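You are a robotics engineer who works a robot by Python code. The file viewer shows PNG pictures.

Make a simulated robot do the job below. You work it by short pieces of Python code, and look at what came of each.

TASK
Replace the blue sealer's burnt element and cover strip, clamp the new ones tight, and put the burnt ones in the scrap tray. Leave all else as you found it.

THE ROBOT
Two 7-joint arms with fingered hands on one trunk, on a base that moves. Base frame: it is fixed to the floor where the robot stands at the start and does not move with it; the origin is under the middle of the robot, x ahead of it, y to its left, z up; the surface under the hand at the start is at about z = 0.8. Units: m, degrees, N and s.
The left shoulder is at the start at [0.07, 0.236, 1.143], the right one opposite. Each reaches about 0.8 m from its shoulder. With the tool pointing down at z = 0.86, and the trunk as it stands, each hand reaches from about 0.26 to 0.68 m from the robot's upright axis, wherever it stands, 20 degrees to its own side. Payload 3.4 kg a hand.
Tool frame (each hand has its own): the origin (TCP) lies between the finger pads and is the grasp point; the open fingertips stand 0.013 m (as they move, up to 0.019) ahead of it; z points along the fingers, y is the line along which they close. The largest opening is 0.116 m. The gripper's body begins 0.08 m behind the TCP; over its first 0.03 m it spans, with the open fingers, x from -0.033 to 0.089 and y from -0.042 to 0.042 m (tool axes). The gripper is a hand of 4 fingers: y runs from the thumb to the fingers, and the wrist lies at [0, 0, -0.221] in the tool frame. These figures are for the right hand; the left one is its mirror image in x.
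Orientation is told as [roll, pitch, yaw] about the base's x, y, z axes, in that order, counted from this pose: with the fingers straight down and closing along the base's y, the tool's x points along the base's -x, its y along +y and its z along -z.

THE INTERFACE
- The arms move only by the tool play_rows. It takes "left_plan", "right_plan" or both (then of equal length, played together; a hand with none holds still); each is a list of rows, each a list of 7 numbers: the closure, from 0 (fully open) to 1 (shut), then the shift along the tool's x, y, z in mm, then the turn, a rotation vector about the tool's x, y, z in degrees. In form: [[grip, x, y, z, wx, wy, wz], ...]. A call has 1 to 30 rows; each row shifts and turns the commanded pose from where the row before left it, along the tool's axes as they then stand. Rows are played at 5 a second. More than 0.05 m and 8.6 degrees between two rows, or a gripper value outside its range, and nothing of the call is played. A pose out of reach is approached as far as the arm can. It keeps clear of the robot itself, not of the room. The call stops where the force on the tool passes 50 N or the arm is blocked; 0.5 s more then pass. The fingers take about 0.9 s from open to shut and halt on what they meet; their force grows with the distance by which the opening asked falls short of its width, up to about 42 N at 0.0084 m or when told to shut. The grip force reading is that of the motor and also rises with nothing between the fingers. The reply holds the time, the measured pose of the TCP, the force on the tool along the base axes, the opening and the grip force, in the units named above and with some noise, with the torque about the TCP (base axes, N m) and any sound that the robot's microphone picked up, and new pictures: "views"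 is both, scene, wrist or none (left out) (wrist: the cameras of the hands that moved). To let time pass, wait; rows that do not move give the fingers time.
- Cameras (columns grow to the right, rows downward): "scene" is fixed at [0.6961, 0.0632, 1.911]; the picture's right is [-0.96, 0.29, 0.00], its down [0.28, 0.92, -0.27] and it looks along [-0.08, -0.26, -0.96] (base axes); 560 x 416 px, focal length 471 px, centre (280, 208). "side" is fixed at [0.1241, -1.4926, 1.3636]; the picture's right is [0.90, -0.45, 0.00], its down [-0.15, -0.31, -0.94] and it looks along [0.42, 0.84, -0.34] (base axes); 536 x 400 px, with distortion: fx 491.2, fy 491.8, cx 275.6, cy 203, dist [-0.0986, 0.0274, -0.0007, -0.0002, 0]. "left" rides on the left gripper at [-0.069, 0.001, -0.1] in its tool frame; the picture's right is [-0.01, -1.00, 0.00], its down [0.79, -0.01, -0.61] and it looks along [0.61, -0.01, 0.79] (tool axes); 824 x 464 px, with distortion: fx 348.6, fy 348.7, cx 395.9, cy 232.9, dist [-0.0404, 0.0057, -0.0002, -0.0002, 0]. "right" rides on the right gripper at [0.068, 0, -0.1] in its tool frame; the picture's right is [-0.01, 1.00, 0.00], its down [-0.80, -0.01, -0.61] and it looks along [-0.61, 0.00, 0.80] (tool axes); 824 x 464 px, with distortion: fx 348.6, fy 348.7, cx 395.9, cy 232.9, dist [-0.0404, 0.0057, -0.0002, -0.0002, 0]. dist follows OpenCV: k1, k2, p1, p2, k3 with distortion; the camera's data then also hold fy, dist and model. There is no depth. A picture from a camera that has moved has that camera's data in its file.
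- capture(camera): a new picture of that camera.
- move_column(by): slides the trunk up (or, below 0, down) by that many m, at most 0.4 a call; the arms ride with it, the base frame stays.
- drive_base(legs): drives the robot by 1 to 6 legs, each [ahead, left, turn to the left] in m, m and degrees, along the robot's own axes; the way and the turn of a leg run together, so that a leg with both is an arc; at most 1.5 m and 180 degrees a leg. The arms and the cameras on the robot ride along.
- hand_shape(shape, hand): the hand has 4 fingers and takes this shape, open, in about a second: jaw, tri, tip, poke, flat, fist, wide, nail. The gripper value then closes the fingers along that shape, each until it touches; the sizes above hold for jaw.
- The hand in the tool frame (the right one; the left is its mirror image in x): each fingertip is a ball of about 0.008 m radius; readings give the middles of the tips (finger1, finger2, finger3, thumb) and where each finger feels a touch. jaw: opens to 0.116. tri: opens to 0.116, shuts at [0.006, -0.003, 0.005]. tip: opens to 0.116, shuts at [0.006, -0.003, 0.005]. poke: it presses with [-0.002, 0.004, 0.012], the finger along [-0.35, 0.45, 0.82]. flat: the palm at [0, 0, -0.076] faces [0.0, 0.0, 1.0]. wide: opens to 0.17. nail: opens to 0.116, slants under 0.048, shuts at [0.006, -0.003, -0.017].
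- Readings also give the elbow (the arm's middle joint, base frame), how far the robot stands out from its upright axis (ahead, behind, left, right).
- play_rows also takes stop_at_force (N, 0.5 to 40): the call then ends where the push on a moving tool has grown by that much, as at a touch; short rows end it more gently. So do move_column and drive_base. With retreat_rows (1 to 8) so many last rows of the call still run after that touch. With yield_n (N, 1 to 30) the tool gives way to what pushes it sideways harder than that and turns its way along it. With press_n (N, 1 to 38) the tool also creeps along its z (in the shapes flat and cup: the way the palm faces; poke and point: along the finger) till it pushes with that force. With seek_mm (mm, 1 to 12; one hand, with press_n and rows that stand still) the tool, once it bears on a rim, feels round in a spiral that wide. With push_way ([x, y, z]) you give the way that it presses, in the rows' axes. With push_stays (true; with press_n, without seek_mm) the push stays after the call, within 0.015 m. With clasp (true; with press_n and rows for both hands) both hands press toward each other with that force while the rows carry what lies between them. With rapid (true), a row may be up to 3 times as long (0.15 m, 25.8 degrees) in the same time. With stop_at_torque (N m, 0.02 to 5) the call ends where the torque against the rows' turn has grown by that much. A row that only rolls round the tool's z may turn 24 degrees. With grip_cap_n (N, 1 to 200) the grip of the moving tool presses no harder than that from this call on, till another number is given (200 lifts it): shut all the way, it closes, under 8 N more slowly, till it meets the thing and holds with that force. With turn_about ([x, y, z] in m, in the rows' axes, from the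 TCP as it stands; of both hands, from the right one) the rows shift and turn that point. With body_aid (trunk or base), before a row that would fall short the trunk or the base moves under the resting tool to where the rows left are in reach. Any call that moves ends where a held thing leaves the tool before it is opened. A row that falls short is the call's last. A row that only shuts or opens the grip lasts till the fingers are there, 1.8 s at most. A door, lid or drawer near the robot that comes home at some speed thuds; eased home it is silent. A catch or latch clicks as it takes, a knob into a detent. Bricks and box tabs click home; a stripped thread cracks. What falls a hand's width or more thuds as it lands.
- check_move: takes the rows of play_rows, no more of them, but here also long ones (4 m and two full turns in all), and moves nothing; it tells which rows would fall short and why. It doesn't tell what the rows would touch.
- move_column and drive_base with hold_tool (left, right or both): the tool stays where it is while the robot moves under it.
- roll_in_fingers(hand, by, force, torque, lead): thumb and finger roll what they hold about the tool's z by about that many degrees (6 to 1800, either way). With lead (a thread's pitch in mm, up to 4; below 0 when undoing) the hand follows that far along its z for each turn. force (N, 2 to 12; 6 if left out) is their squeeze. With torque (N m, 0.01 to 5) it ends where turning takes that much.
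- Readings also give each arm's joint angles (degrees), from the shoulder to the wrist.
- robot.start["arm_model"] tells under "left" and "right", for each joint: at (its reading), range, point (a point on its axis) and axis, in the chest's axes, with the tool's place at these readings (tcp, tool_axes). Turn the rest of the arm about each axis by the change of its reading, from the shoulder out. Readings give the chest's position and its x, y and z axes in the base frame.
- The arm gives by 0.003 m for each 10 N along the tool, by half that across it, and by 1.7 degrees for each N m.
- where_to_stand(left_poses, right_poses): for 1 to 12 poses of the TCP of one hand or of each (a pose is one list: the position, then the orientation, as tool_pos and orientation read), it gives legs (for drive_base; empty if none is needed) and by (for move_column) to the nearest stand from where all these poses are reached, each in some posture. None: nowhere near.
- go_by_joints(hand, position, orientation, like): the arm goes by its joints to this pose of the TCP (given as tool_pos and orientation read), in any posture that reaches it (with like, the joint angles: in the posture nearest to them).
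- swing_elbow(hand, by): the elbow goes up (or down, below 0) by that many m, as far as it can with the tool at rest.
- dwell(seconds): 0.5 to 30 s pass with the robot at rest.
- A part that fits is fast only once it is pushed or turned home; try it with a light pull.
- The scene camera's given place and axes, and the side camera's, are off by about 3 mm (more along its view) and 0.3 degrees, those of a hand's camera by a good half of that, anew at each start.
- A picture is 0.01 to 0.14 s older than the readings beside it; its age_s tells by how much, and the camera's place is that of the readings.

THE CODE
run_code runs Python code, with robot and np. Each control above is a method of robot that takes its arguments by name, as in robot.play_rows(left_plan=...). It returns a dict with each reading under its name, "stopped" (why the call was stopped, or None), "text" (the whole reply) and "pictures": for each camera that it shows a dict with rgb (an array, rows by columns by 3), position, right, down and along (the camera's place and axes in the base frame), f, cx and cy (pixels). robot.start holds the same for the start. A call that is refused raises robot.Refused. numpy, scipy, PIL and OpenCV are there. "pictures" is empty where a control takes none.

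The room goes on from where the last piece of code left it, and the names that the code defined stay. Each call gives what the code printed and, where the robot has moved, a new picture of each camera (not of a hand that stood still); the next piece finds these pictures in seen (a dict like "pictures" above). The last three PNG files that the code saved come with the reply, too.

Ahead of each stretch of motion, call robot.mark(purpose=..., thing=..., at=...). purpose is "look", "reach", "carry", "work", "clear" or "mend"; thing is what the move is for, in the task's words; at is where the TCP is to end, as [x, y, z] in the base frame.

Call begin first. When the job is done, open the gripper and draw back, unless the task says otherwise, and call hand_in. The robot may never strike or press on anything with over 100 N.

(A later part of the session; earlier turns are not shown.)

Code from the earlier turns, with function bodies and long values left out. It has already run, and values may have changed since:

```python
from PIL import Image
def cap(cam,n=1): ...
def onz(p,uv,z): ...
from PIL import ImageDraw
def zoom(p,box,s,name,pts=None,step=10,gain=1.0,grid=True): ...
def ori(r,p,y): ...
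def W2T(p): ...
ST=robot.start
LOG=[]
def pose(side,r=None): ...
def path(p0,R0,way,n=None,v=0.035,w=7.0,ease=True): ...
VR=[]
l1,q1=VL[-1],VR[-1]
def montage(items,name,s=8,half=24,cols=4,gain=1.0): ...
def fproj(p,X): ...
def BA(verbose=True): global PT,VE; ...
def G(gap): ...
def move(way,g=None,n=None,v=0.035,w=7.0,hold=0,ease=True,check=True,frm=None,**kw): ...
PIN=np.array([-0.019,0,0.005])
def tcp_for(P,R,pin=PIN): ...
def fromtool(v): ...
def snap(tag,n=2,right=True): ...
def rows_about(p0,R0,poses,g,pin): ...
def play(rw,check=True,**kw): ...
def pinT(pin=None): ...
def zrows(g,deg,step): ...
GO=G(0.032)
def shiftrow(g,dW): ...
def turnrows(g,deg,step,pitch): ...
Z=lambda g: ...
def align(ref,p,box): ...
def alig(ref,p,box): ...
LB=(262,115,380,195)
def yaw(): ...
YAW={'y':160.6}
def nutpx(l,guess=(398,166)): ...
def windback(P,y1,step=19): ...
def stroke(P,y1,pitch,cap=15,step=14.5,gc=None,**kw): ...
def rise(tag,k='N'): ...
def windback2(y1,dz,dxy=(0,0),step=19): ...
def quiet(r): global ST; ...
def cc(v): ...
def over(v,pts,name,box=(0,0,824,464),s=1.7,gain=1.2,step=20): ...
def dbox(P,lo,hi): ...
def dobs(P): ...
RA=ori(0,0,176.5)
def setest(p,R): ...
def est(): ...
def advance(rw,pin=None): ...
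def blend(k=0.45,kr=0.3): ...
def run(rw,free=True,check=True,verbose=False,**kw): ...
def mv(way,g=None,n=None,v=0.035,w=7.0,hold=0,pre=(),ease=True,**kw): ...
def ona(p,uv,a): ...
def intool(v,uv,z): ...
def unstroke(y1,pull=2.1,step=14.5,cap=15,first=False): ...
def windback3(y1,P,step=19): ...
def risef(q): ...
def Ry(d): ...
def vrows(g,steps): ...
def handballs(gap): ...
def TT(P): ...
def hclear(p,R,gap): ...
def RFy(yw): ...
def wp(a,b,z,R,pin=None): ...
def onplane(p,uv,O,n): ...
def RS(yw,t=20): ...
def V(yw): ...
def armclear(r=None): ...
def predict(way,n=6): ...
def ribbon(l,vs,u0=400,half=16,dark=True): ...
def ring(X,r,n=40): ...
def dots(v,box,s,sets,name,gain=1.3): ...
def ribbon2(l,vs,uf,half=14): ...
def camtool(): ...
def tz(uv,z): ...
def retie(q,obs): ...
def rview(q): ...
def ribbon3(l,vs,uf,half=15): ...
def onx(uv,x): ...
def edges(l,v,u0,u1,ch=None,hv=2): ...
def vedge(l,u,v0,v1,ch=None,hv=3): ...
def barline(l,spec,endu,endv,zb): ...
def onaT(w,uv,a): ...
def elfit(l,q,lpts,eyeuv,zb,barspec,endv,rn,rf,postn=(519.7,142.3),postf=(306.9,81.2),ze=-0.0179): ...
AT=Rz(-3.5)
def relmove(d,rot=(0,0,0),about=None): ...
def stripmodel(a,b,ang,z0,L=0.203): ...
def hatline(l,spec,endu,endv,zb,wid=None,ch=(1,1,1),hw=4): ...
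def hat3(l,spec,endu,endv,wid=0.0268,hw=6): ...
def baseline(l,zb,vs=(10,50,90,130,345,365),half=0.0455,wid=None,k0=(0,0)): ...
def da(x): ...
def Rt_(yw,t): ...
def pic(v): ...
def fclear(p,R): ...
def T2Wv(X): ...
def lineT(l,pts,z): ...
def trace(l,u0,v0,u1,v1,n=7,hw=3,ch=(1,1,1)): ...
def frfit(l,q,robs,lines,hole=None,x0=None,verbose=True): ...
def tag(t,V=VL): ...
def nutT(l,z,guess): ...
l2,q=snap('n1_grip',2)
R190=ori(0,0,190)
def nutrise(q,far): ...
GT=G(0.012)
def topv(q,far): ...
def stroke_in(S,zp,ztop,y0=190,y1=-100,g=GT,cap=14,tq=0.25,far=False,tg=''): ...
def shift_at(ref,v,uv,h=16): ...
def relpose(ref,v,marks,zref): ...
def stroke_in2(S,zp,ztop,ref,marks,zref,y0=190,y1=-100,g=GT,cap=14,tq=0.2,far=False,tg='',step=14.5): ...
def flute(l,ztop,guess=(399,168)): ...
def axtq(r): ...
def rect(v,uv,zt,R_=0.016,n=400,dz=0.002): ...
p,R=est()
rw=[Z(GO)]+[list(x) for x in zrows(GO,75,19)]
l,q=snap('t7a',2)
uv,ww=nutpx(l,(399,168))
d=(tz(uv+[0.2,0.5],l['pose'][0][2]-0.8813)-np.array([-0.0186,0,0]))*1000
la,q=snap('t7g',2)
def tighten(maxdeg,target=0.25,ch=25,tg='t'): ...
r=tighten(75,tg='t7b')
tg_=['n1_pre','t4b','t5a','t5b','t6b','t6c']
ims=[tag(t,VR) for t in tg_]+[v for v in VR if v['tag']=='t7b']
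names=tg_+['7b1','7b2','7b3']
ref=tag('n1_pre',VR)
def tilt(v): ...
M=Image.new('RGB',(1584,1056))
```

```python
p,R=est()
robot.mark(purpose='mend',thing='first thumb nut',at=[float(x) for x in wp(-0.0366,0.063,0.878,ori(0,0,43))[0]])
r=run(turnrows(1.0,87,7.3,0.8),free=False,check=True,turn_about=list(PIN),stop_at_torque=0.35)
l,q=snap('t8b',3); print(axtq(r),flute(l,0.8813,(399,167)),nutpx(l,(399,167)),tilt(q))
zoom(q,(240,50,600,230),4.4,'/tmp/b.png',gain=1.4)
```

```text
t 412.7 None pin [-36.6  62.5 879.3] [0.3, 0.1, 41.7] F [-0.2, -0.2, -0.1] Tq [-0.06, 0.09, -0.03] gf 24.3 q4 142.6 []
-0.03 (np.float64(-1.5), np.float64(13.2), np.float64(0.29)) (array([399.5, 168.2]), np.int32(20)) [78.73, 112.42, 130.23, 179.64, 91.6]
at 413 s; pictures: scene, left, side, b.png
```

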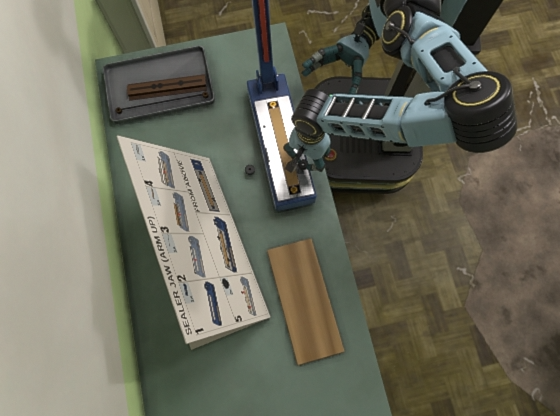

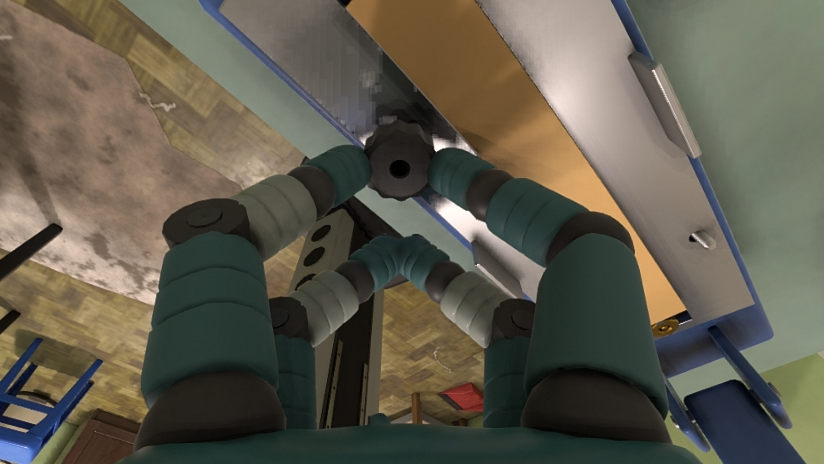

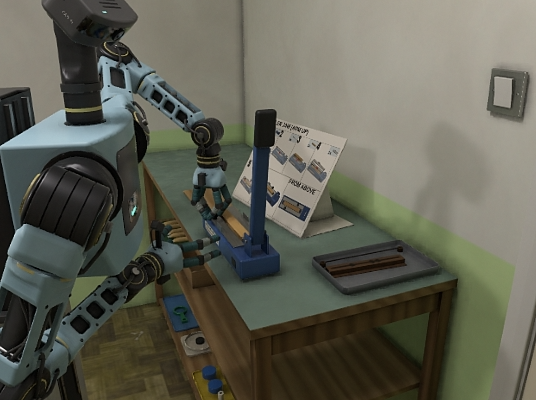

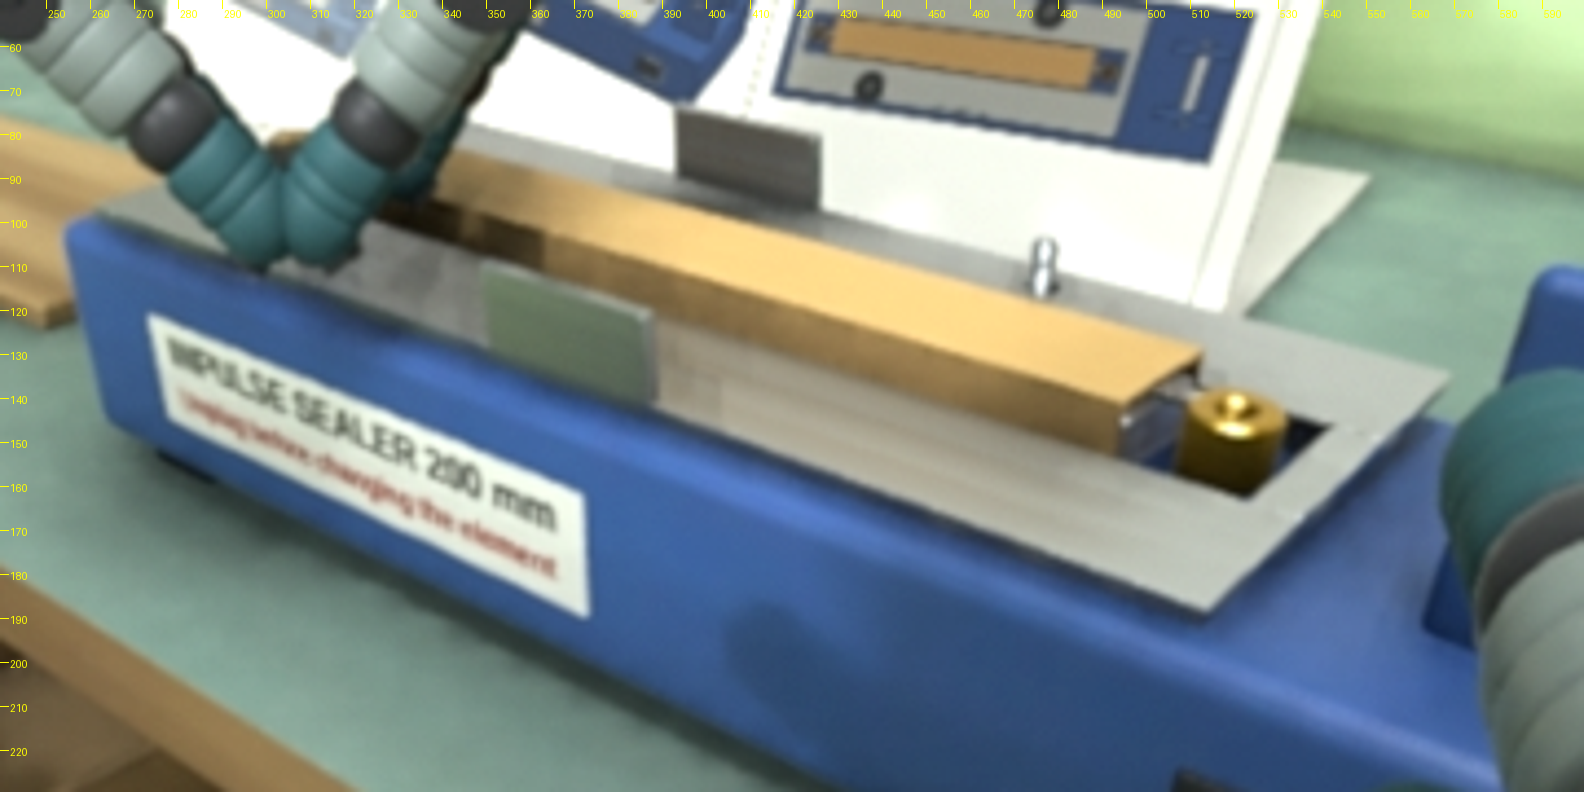

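```python
CB=(425,5,535,70)
def tilt(v):
    a,_=alig(ref,v,CB)
    return [round(float(x),2) for x in (vedge(a,418,74,90,hv=2),vedge(a,555,124,144,ch=(1,-1,0.5),hv=2),vedge(a,490,170,183,ch=(1,1,0),hv=2))]
for v in [tag(t,VR) for t in ('t4b','t5b','t6b','t6c','t7a','t7g')]+[v for v in VR if v['tag']=='t7b']+[q]: print(v['tag'],tilt(v))
qq=cap('right',6); ll=cap('left',4)
M=Image.new('RGB',(1600,1100))
M.paste(zoom(qq,(440,85,580,195),5.7,'/tmp/_a.bmp',gain=1.3),(0,0)); M.paste(zoom(tag('t4b',VR),(440,85,580,195),5.7,'/tmp/_a.bmp',gain=1.3),(800,0))
M.paste(zoom(ll,(620,190,790,290),4.7,'/tmp/_a.bmp',gain=1.3),(0,630)); M.paste(zoom(tag('t6a'),(660,100,824,200),4.7,'/tmp/_a.bmp',gain=1.3),(800,630))
M.save('/tmp/a.png')
sd=cap('side',6); zoom(sd,(190,190,300,290),11,'/tmp/b.png',gain=1.5)
```

```text
t4b [83.19, 136.19, 177.45]
t5b [82.09, 134.77, 178.34]
t6b [79.48, 131.64, 179.05]
t6c [79.15, 131.04, 178.83]
t7a [81.49, 133.73, 178.61]
t7g [78.29, 129.49, 179.86]
t7b [77.9, 129.25, 180.15]
t7b [76.87, 128.07, 180.3]
t7b [76.51, 127.47, 180.55]
t8b [78.8, 130.26, 179.75]
at 413 s; pictures: a.png, b.png
```

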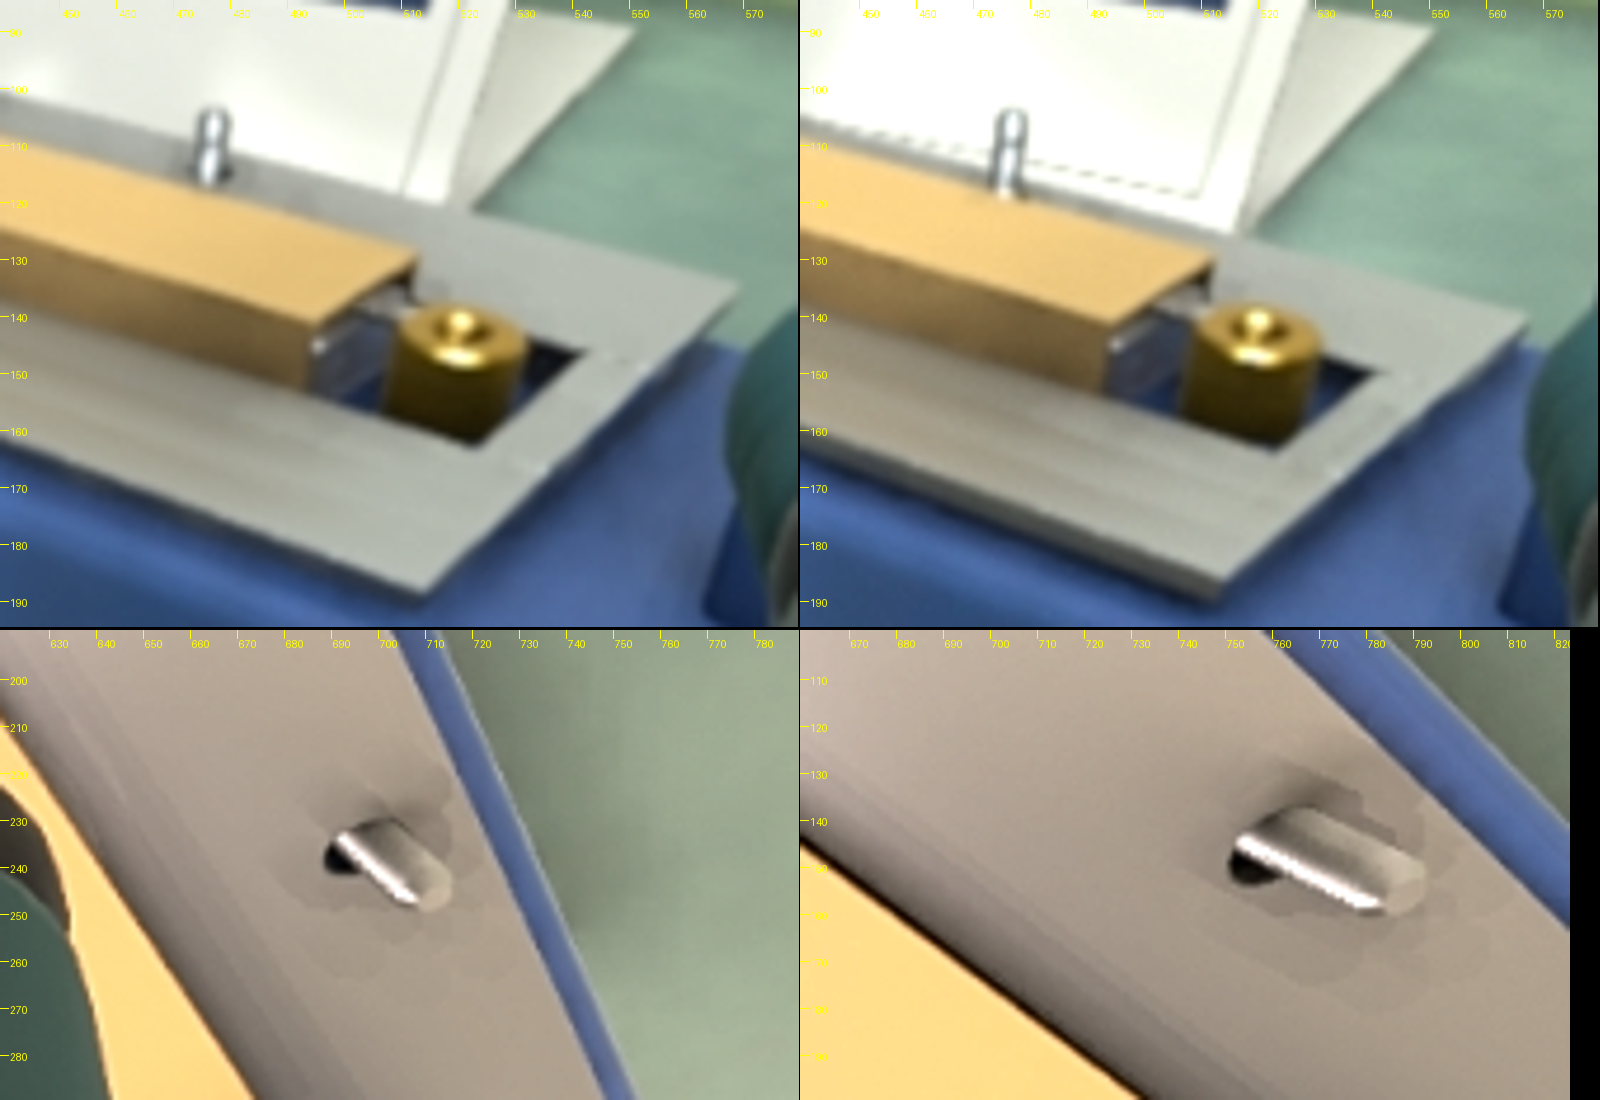

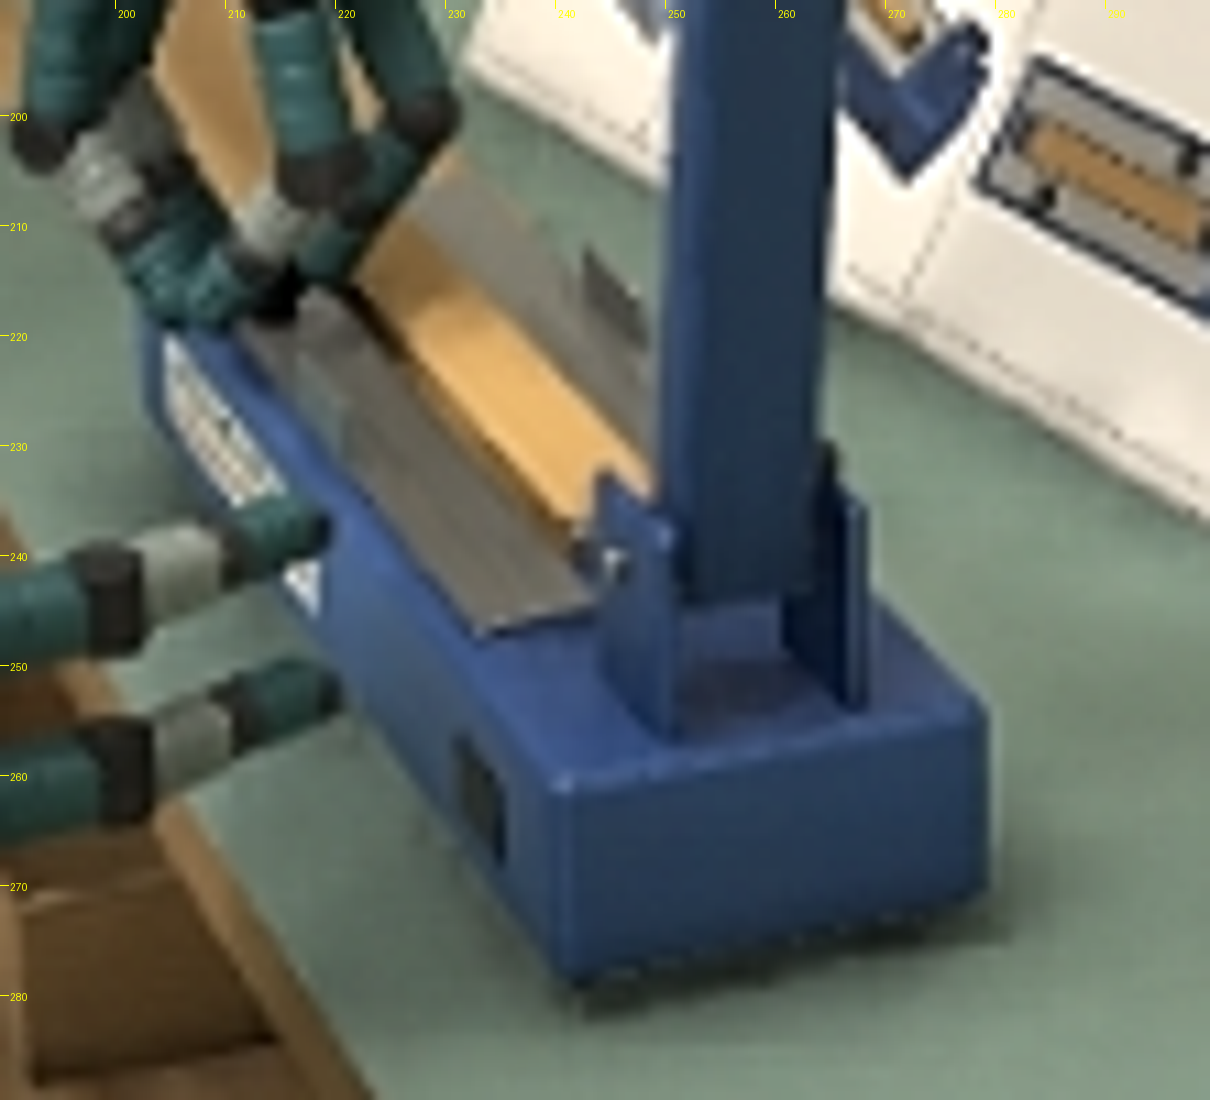

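```python
def tilt(v):
    e=vedge(v,520,133,142,ch=(1,0,-1),hv=2); s=vedge(v,477,99,107,hv=0); c=vedge(v,470,50,60,hv=6)
    return [round(float(x),2) for x in (vedge(v,418,74,90,hv=2),vedge(v,555,124,144,ch=(1,-1,0.5),hv=2),vedge(v,490,170,183,ch=(1,1,0),hv=2),e,s,c)]
for v in [tag(t,VR) for t in ('t4b','t5b','t6a','t6g','t6b','t6c','t7a','t7g')]+[v for v in VR if v['tag']=='t7b']+[q,qq]: print(v.get('tag'),tilt(v),align(ref,v,CB)[:,2].round(2),align(ref,v,LB)[:,2].round(2))
print(LB)
montage([(v,(420,92),v.get('tag')) for v in [tag(t,VR) for t in ('t4b','t6c','t7a','t7g','t7b','t8b')]],'/tmp/a.png',s=10,half=24,cols=3)
```

```text
t4b [83.4, 136.37, 177.63, 138.16, 104.07, 57.62] [0.08 0.23] [0.32 0.04]
t5b [82.23, 134.89, 178.43, 138.19, 104.12, 57.6] [0.14 0.16] [0.29 0.11]
t6a [82.76, 135.44, 178.33, 138.35, 104.77, 57.68] [0.39 0.32] [0.59 0.22]
t6g [81.54, 133.82, 178.65, 138.33, 104.72, 57.63] [0.4 0.3] [0.59 0.2 ]
t6b [79.95, 132.08, 179.36, 138.45, 103.67, 57.89] [0.9  0.68] [1.57 0.28]
t6c [79.59, 131.41, 179.16, 138.37, 103.84, 57.84] [0.91 0.62] [1.62 0.09]
t7a [81.79, 134.0, 178.84, 138.34, 104.92, 57.75] [0.25 0.34] [0.5  0.24]
t7g [78.53, 129.74, 180.04, 138.28, 104.77, 57.69] [0.39 0.32] [0.62 0.17]
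t7b [77.91, 129.28, 180.12, 138.24, 104.66, 57.49] [0.47 0.11] [0.53 0.18]
t7b [76.98, 128.12, 180.32, 138.29, 103.89, 57.56] [0.69 0.23] [0.85 0.15]
t7b [76.69, 127.59, 180.6, 138.26, 103.72, 57.57] [0.65 0.26] [0.89 0.16]
t8b [78.84, 130.35, 179.77, 138.23, 104.99, 57.5] [0.36 0.12] [0.5  0.21]
None [78.84, 130.32, 179.77, 138.22, 104.98, 57.51] [0.36 0.12] [0.49 0.2 ]
(262, 115, 380, 195)
at 413 s; pictures: a.png
```

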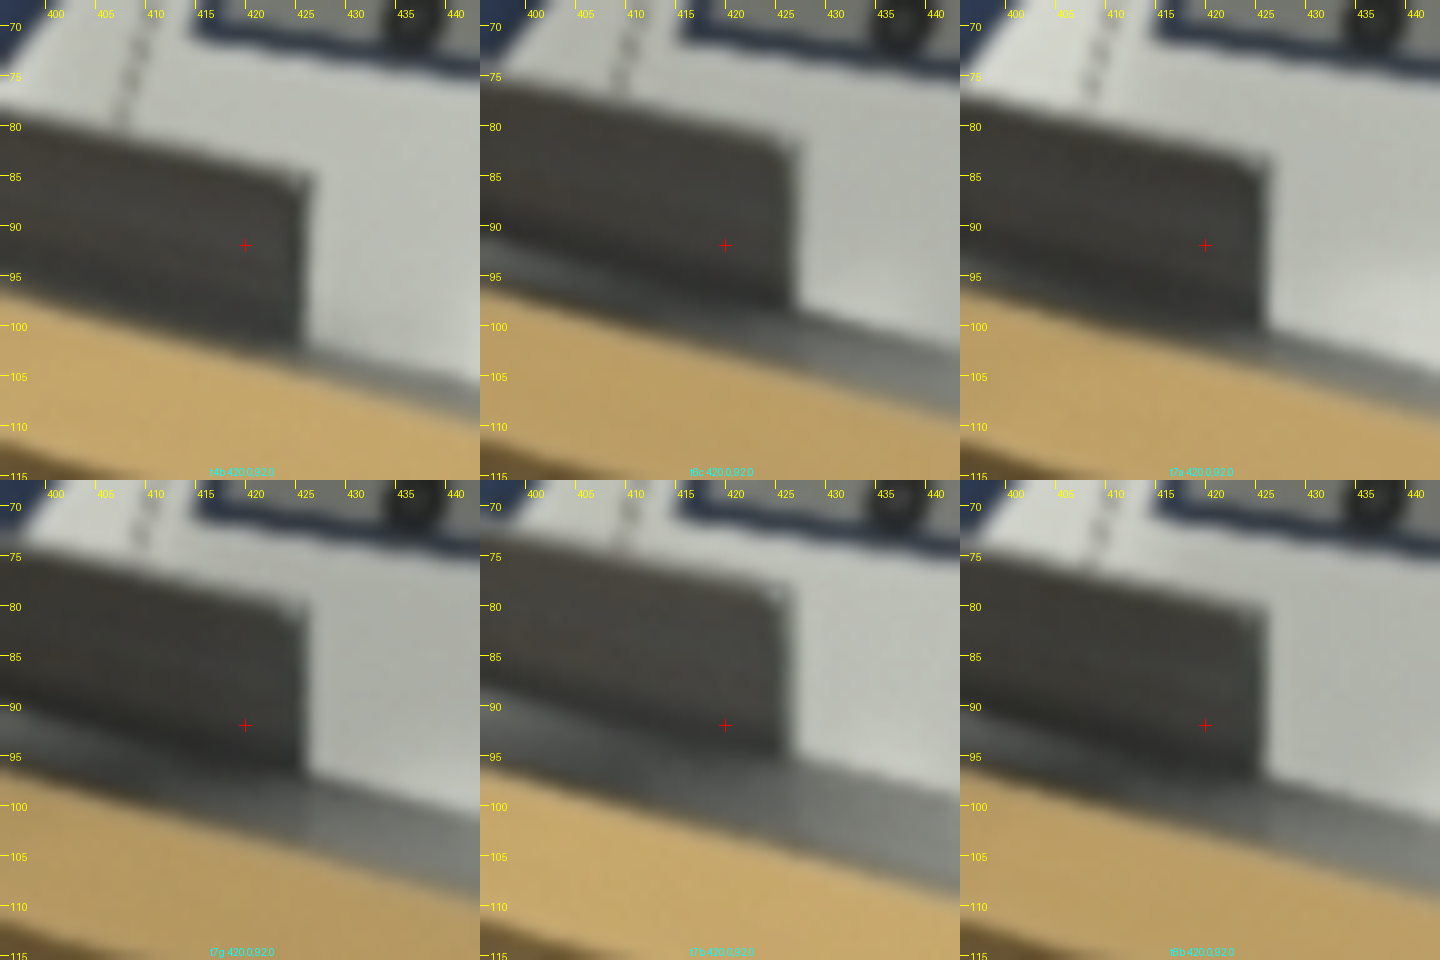

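```python
p,R=est(); pm,Rm=pose('left'); setest(np.r_[p[:2]*0.5+pm[:2]*0.5,pm[2]*0.6+p[2]*0.4],R)
robot.mark(purpose='clear',thing='first thumb nut',at=[float(x) for x in p+[0,0,0.02]])
rw=turnrows(1.0,-15,7.5,0.8)+[Z(GO)]+[[GO,0,0,-6,0,0,0],[GO,0,0,-12,0,0,0]]
r=run(rw,free=True,check=True,turn_about=list(PIN),grip_cap_n=15)
way=[wp(-0.01,0.055,0.912,ori(0,0,75)),wp(0.06,0.032,0.903,ori(0,0,145)),wp(0.086,0.0255,0.868,ori(0,0,174)),wp(0.0875,0.025,0.84,RA)]
p,R=est(); ps=path(p,R,way,v=0.03,w=7.3); print(len(ps),[round(hclear(a,b,0.032)*1000) for a,b in ps])
robot.mark(purpose='reach',thing='second thumb nut',at=[float(x) for x in wp(0.088,0.025,0.817,RA)[0]])
r=mv(way,g=GO,v=0.03,w=7.3,hold=1)
l,q=snap('n2_pre',3); print(tilt(q))
uv,ww=nutpx(l,(399,142)); print(uv)
montage([(l,(399,145),'now')],'/tmp/a.png',s=5,half=66,cols=4,gain=2.0)
zoom(q,(240,50,600,230),4.4,'/tmp/b.png',gain=1.4)
```

```text
t 414.8 None pin [-36.8  62.7 896.2] [0.3, -0.1, 27.0] F [0.1, -0.5, -0.4] Tq [-0.01, 0.02, 0.01] gf 0.0 q4 143.5 []
   meas-est mm [-0.6  0.1 -0.4] deg [ 0.07 -0.18 -0.12]
25 [33, 36, 38, 40, 43, 44, 46, 46, 46, 46, 46, 45, 45, 44, 43, 41, 40, 38, 37, 35, 33, 32, 32, 32, 32]
t 420.5 None pin [ 86.5  24.9 838.4] [0.1, 0.0, 176.4] F [0.7, -0.6, -1.1] Tq [0.02, 0.0, 0.03] gf 0.1 q4 108.1 []
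   meas-est mm [-1.  -0.1 -1.6] deg [-0.1   0.01 -0.1 ]
[81.5, 133.96, 178.62, 138.14, 103.93, 59.26]
[399.5  142.96]
at 421 s; pictures: scene, left, side, a.png, b.png
```

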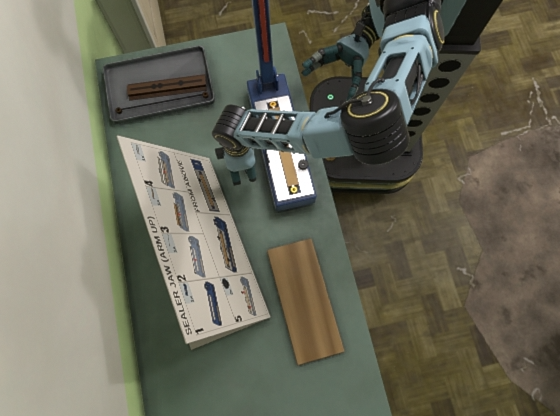

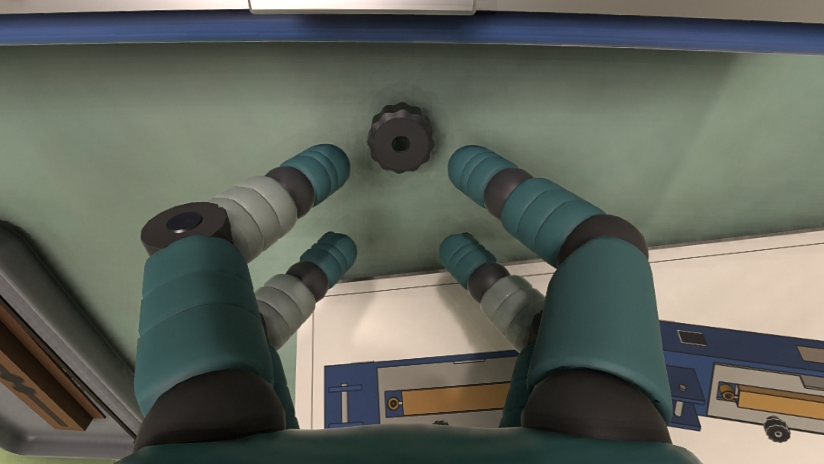

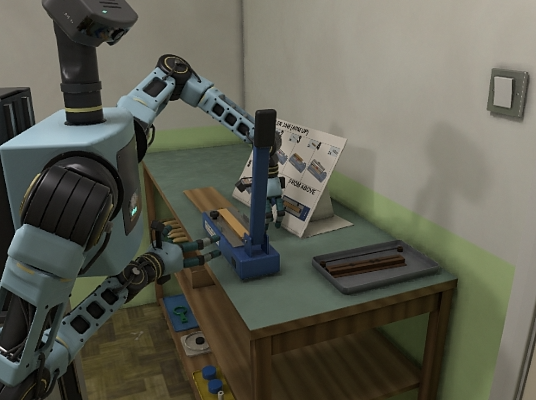

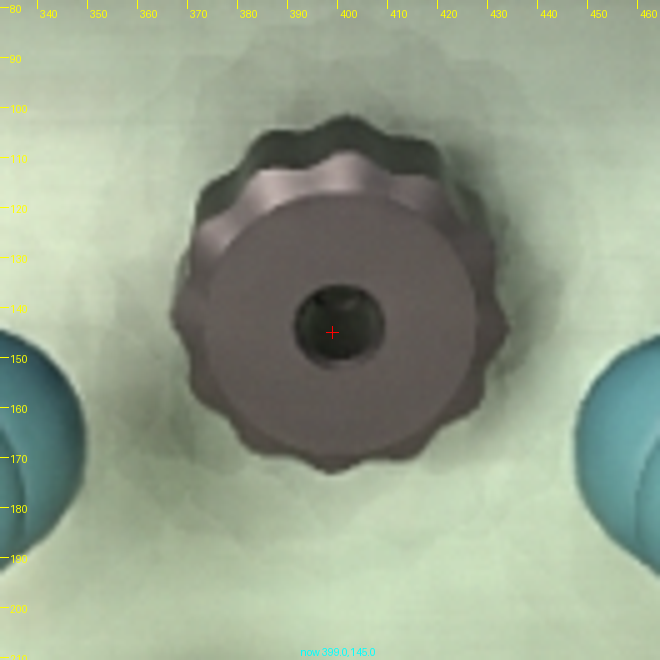

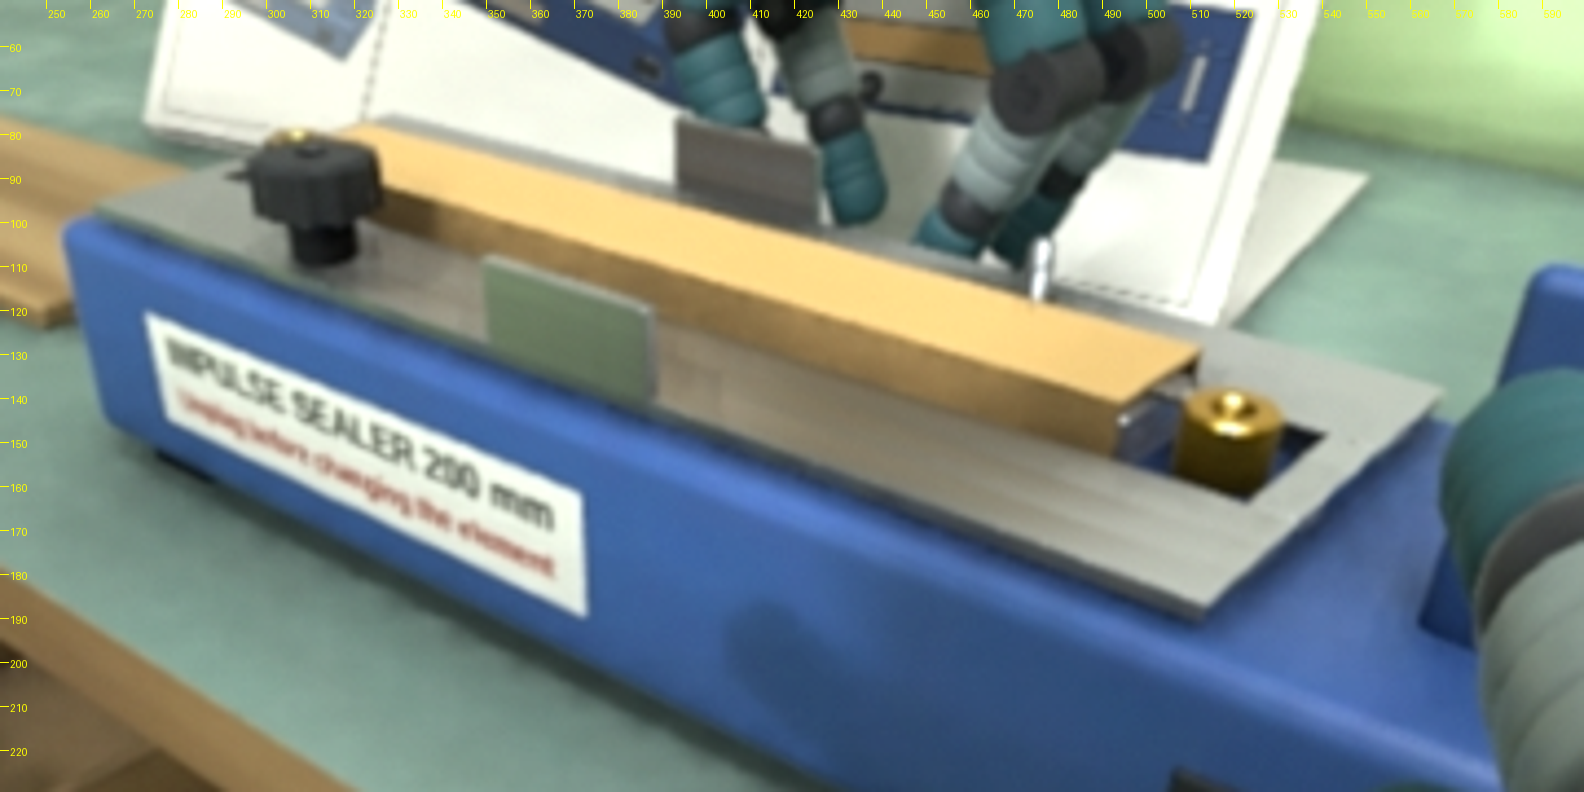

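```python
w=rview(tag('n1_pre',VR))
for uv in ((349.3,107),(388,117.3),(388,140.5)): print('near',(onaT(w,uv,-0.0455)*1000).round(1))
for uv in ((393.3,78.3),(426,85)): print('far',(onaT(w,uv,0.0385)*1000).round(1))
v=tag('n1_on'); 
for uv in ((104,65),(232,96)): print((W2T(onz(cc(v),uv,0.875))*1000).round(1))
print(ST['left_joint angles'],ST.get("left joints allow a turn about the tool's z of"))
R205=ori(0,0,205)
print(predict([wp(0.031,-0.0565,0.881,R205)]))
for r_ in LOG:
    if 344<r_['clock']<390 or 105<r_['clock']<120: print(r_['clock'],[k for k in r_ if 'touch' in k], r_['stopped'])
```

```text
near [-45.5   5.9 876.3]
near [-45.5 -32.6 877.5]
near [-45.5 -32.3 860.9]
far [ 38.5  37.1 875.5]
far [ 38.5  -0.9 876.2]
[-44.  -30.7 875. ]
[-43.6   7.2 875. ]
[-32.6, 118.5, 4.7, 108.1, -73.3, 54.7, 127.3] [300.0, -60.0]
(array([-22., 128.,   4., 126., -70.,  53., 172.]), (array([0.31 , 0.166]), array([-0.124,  0.135,  1.285]), array([ 0.046, -0.047,  1.109])))
105.9 [] None
107.1 [] None
112.7 ['left_touch'] None
117.4 [] None
344.3 ['left_touch'] None
348.9 [] None
354.0 ['left_touch'] None
358.6 [] None
363.6 ['left_touch'] None
369.5 [] None
370.1 [] None
375.6 ['left_touch'] None
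381.2 [] None
381.8 [] None
386.8 ['left_touch'] None
389.9 [] None
at 421 s; pictures: none, as the robot has not moved
```

```python
zt=0.0217; c_=tz((400.4,143.7),zt); print(c_*1000)
p,R=est(); d=c_-np.array([-0.0187,0.0,0.0008]); print(d*1000)
t1=(p+R@np.array([d[0],d[1],0.008]),R); t2=(p+R@d,R)
r=mv([t1,t2],g=GO,v=0.008,hold=1,free=False)
l,q=snap('n2_at',2); uv,ww=nutpx(l,(399,170)); print(uv)
assert np.hypot(*(uv-[399,169]))<5
r=run([Z(GT)]*2,grip_cap_n=14,check=False,free=False); print(r['left_fingertips'],r.get('left_touch'))
l2,q=snap('n2_grip',2)
assert r['left_grasp_force']>5
way=[wp(0.087,0.0245,0.845,RA),wp(0.08,0.005,0.89,ori(0,0,180)),wp(0.05,-0.04,0.907,ori(0,0,187)),wp(0.034,-0.054,0.904,R190),wp(0.0308,-0.0565,0.894,R190)]
robot.mark(purpose='carry',thing='second thumb nut',at=[float(x) for x in wp(0.0308,-0.0565,0.8805,R190)[0]])
r=mv(way,g=GT,v=0.025,hold=2); YAW['y']=190
l,q=snap('n2_over',3)
montage([(l2,(399,150),'grip'),(l,(399,150),'left')],'/tmp/a.png',s=5.5 and 5,half=70,cols=4,gain=1.6)
montage([(q,(478,92),'right')],'/tmp/b.png',s=12,half=36,cols=4,gain=1.6)
```

```text
[-19.1669  -0.6368  21.7   ]
[-0.4669 -0.6368 20.9   ]
t 421.7 None pin [ 88.5  25.3 818.4] [0.1, -0.1, 176.3] F [-0.1, 0.6, 0.7] Tq [-0.04, 0.01, 0.0] gf 0.0 q4 106.4 []
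[398.5  162.08]
Traceback (most recent call last):
  File "code150", line 6, in <module>
    assert np.hypot(*(uv-[399,169]))<5
           ^^^^^^^^^^^^^^^^^^^^^^^^^^^
AssertionError
at 422 s; pictures: scene, left, side
```

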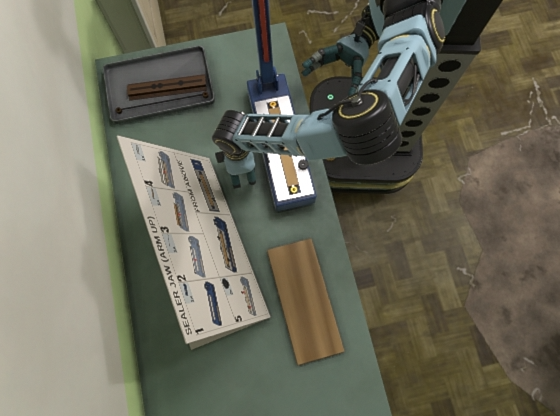

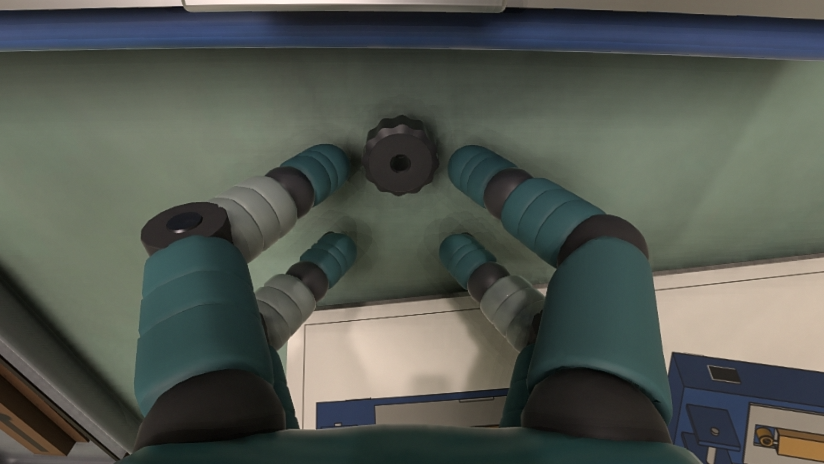

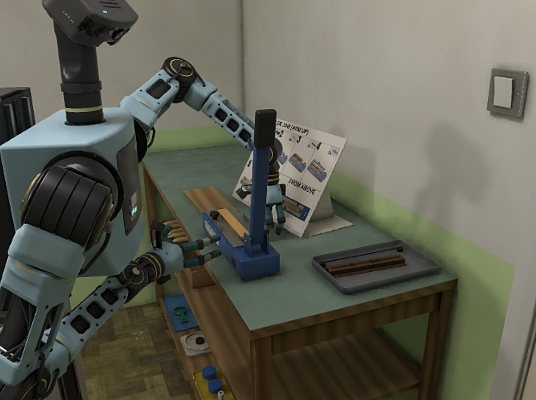

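```python
def nutw(v,uv):
    return edges(v,int(uv[1])-2,int(uv[0])+30,int(uv[0])+44,hv=9)-edges(v,int(uv[1])-2,int(uv[0])-44,int(uv[0])-30,hv=9)
print(nutw(tag('n1_at'),(401,170)),nutw(l,(400,163)))
c_=tz((399.9,163.0),0.0015); d=(c_-np.array([-0.0187,0,0.0007]))*1000; print(d)
r=run([[GO,d[0],d[1],d[2],0,0,0],Z(GO)],check=False,free=False)
l,q=snap('n2_at',2); uv,ww=nutpx(l,(399,170)); print(uv)
assert np.hypot(*(uv-[399,169]))<4
r=run([Z(GT)]*2,grip_cap_n=14,check=False,free=True); print(r['left_fingertips'],r.get('left_touch'))
l2,q=snap('n2_grip',2)
assert r['left_grasp_force']>5
way=[wp(0.087,0.0245,0.845,RA),wp(0.08,0.005,0.89,ori(0,0,180)),wp(0.05,-0.04,0.907,ori(0,0,187)),wp(0.034,-0.054,0.904,R190),wp(0.0308,-0.0565,0.894,R190)]
robot.mark(purpose='carry',thing='second thumb nut',at=[float(x) for x in wp(0.0308,-0.0565,0.8805,R190)[0]])
r=mv(way,g=GT,v=0.025,hold=2); YAW['y']=190
l,q=snap('n2_over',3)
montage([(l2,(399,150),'grip'),(l,(399,150),'left')],'/tmp/a.png',s=5,half=70,cols=4,gain=1.6)
montage([(q,(478,92),'right')],'/tmp/b.png',s=12,half=36,cols=4,gain=1.6)
```

```text
69.85157797078142 77.9497802953556
[-2.4752 -0.1857  0.8   ]
t 422.3 None pin [ 85.2  24.6 818.2] [0.1, 0.0, 176.3] F [-0.5, 0.4, 0.6] Tq [0.03, 0.02, 0.02] gf 0.1 q4 107.3 []
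[400.5  172.08]
t 423.5 None pin [ 85.3  24.7 818. ] [0.1, 0.0, 176.3] F [0.01, -0.05, 0.03] Tq [0.0, 0.0, 0.01] gf 13.6 q4 107.3 []
   meas-est mm [ 1.2 -1.1  0.4] deg [-0.07  0.   -0.17]
[[-0.0189, 0.0176, 0.0043], [0.0183, 0.0058, 0.0008], [0.0186, -0.004, 0.0015], [-0.0178, -0.0182, 0.0035]] [[-0.0186, 0.0124, 0.0043], None, None, [-0.0176, -0.0124, 0.0038]]
t 425.6 None pin [ 30.3 -54.5 894.7] [-0.1, 0.0, -170.2] F [-0.22, -0.31, -0.26] Tq [0.01, 0.0, -0.01] gf 13.8 q4 125.6 []
   meas-est mm [-0.5  1.9  0.7] deg [ 0.1   0.02 -0.2 ]
at 426 s; pictures: scene, left, side, a.png, b.png
```

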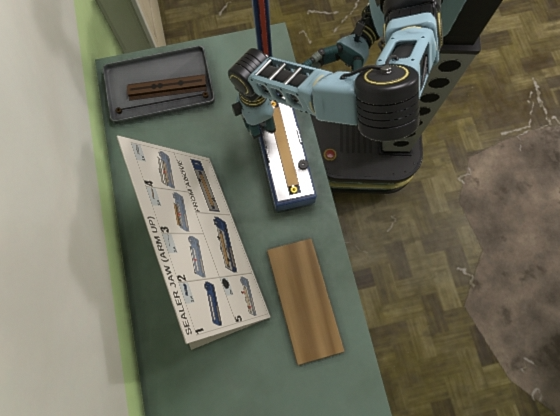

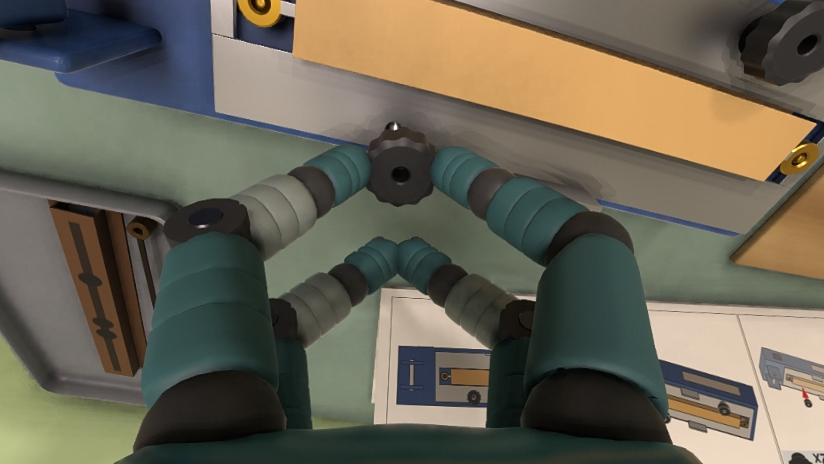

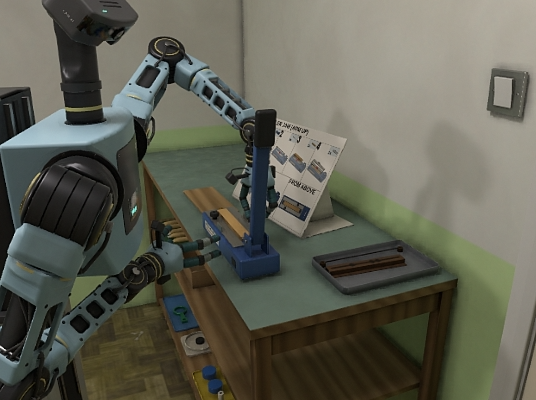

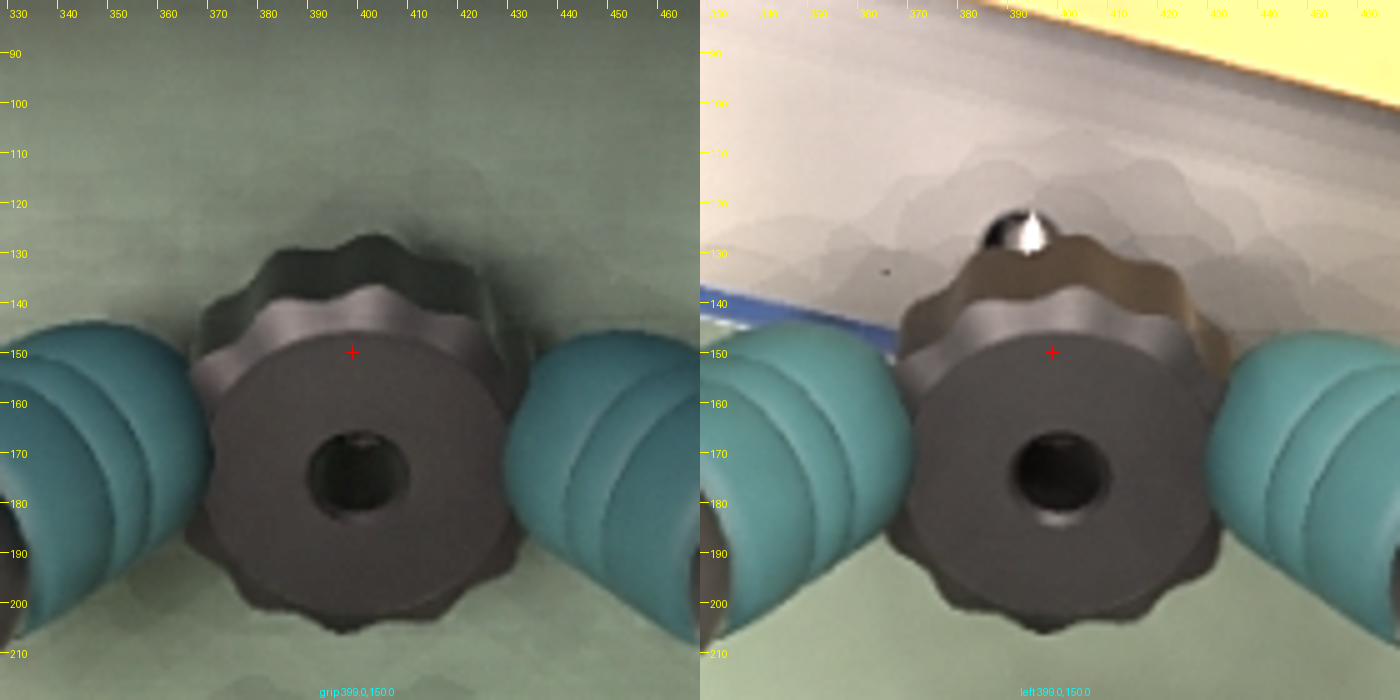

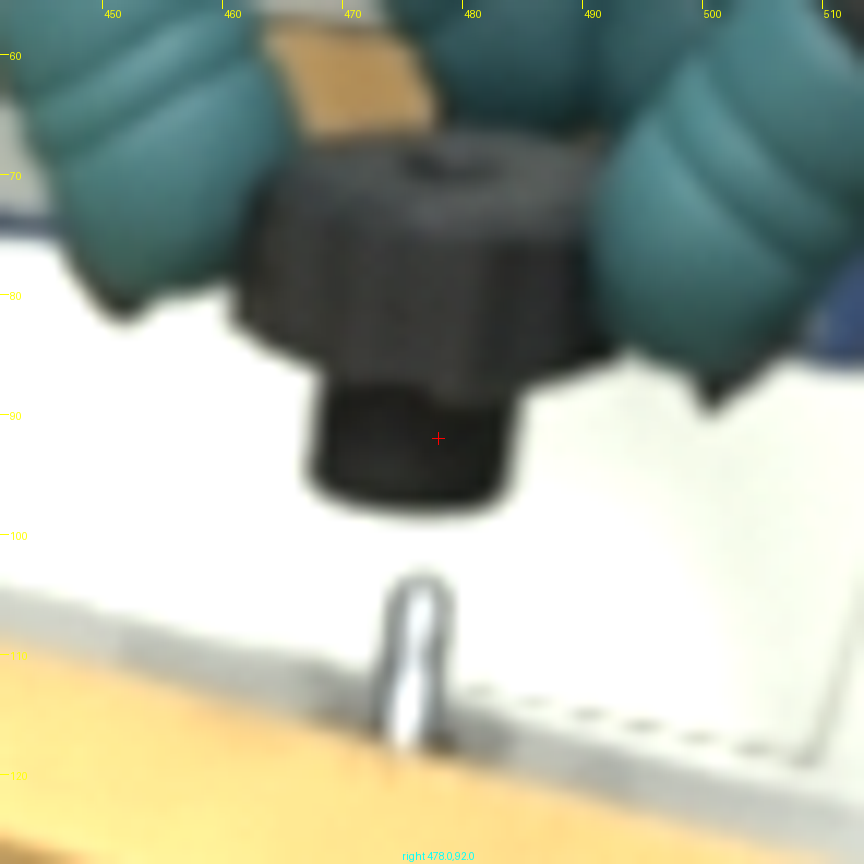

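```python
w=rview(q); nb=onaT(w,(475.6,95.5),0.0308); sF=onaT(w,(476.6,104.3),0.0308); print(nb*1000,sF*1000)
ztcp=nb[2]+0.020+0.0003; print(ztcp)
nt=tz((400.5,175.2),0.0003); st=tz((393.5,126.7),ztcp-0.8623); print(nt*1000,st*1000)
p,R=est(); dL=AT.T@R@np.r_[(nt-st)[:2],0]*1000; print('left: nut-stud in T',dL, 'right line', 0.475*dL[0]-0.88*dL[1],'vs',-0.88*(nb-sF)[1]*1000)
```

```text
[ 30.8    -54.7958 879.5533] [ 30.8    -56.6623 873.2039]
0.8998533458322224
[-17.4469  -0.4305   0.3   ] [-19.7339   1.9725  37.5533]
left: nut-stud in T [1.6659 2.8688 0.0013] right line -1.733219087887797 vs -1.6424971886430795
at 426 s; pictures: none, as the robot has not moved
```

```python
r=mv([relmove((-1.5,-2.5,-4.3))],g=GT,n=2,hold=1,free=False)
l,q=snap('n2_over2',3)
un=(edges(q,97,462,473,hv=1)+edges(q,97,480,491,hv=1))/2; print('neck u',un,'stud',476.6+0.11*7+align(tag('n2_over',VR),q,LB)[0,2])
montage([(l,(399,150),'left')],'/tmp/a.png',s=6,half=60,cols=4,gain=1.6)
montage([(q,(478,95),'right')],'/tmp/b.png',s=12,half=30,cols=4,gain=1.6)
X_=[]
for uv,z in (((259,8),0.868),((799,158),0.868),((213,36),0.861),((160,37),0.9)):
    s,c=shift_at(tag('n2_over'),l,(uv[0],max(uv[1],17)) if uv[0]<780 else (790,uv[1]),h=14); print(uv,s,c)
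```

```text
t 426.5 None pin [ 30.  -57.3 891.2] [-0.1, -0.1, -170.3] F [-0.8, 1.3, 0.6] Tq [-0.01, 0.01, -0.01] gf 13.7 q4 125.8 []
neck u 478.0004264215735 stud 477.5655
(259, 8) [5.6692 8.489 ] 0.9722067
(799, 158) [11.3696  8.3069] 0.9644065
(213, 36) [4.3829 7.9705] 0.9814054
(160, 37) [3.7353 8.1219] 0.99297637
at 427 s; pictures: scene, left, side, a.png, b.png
```

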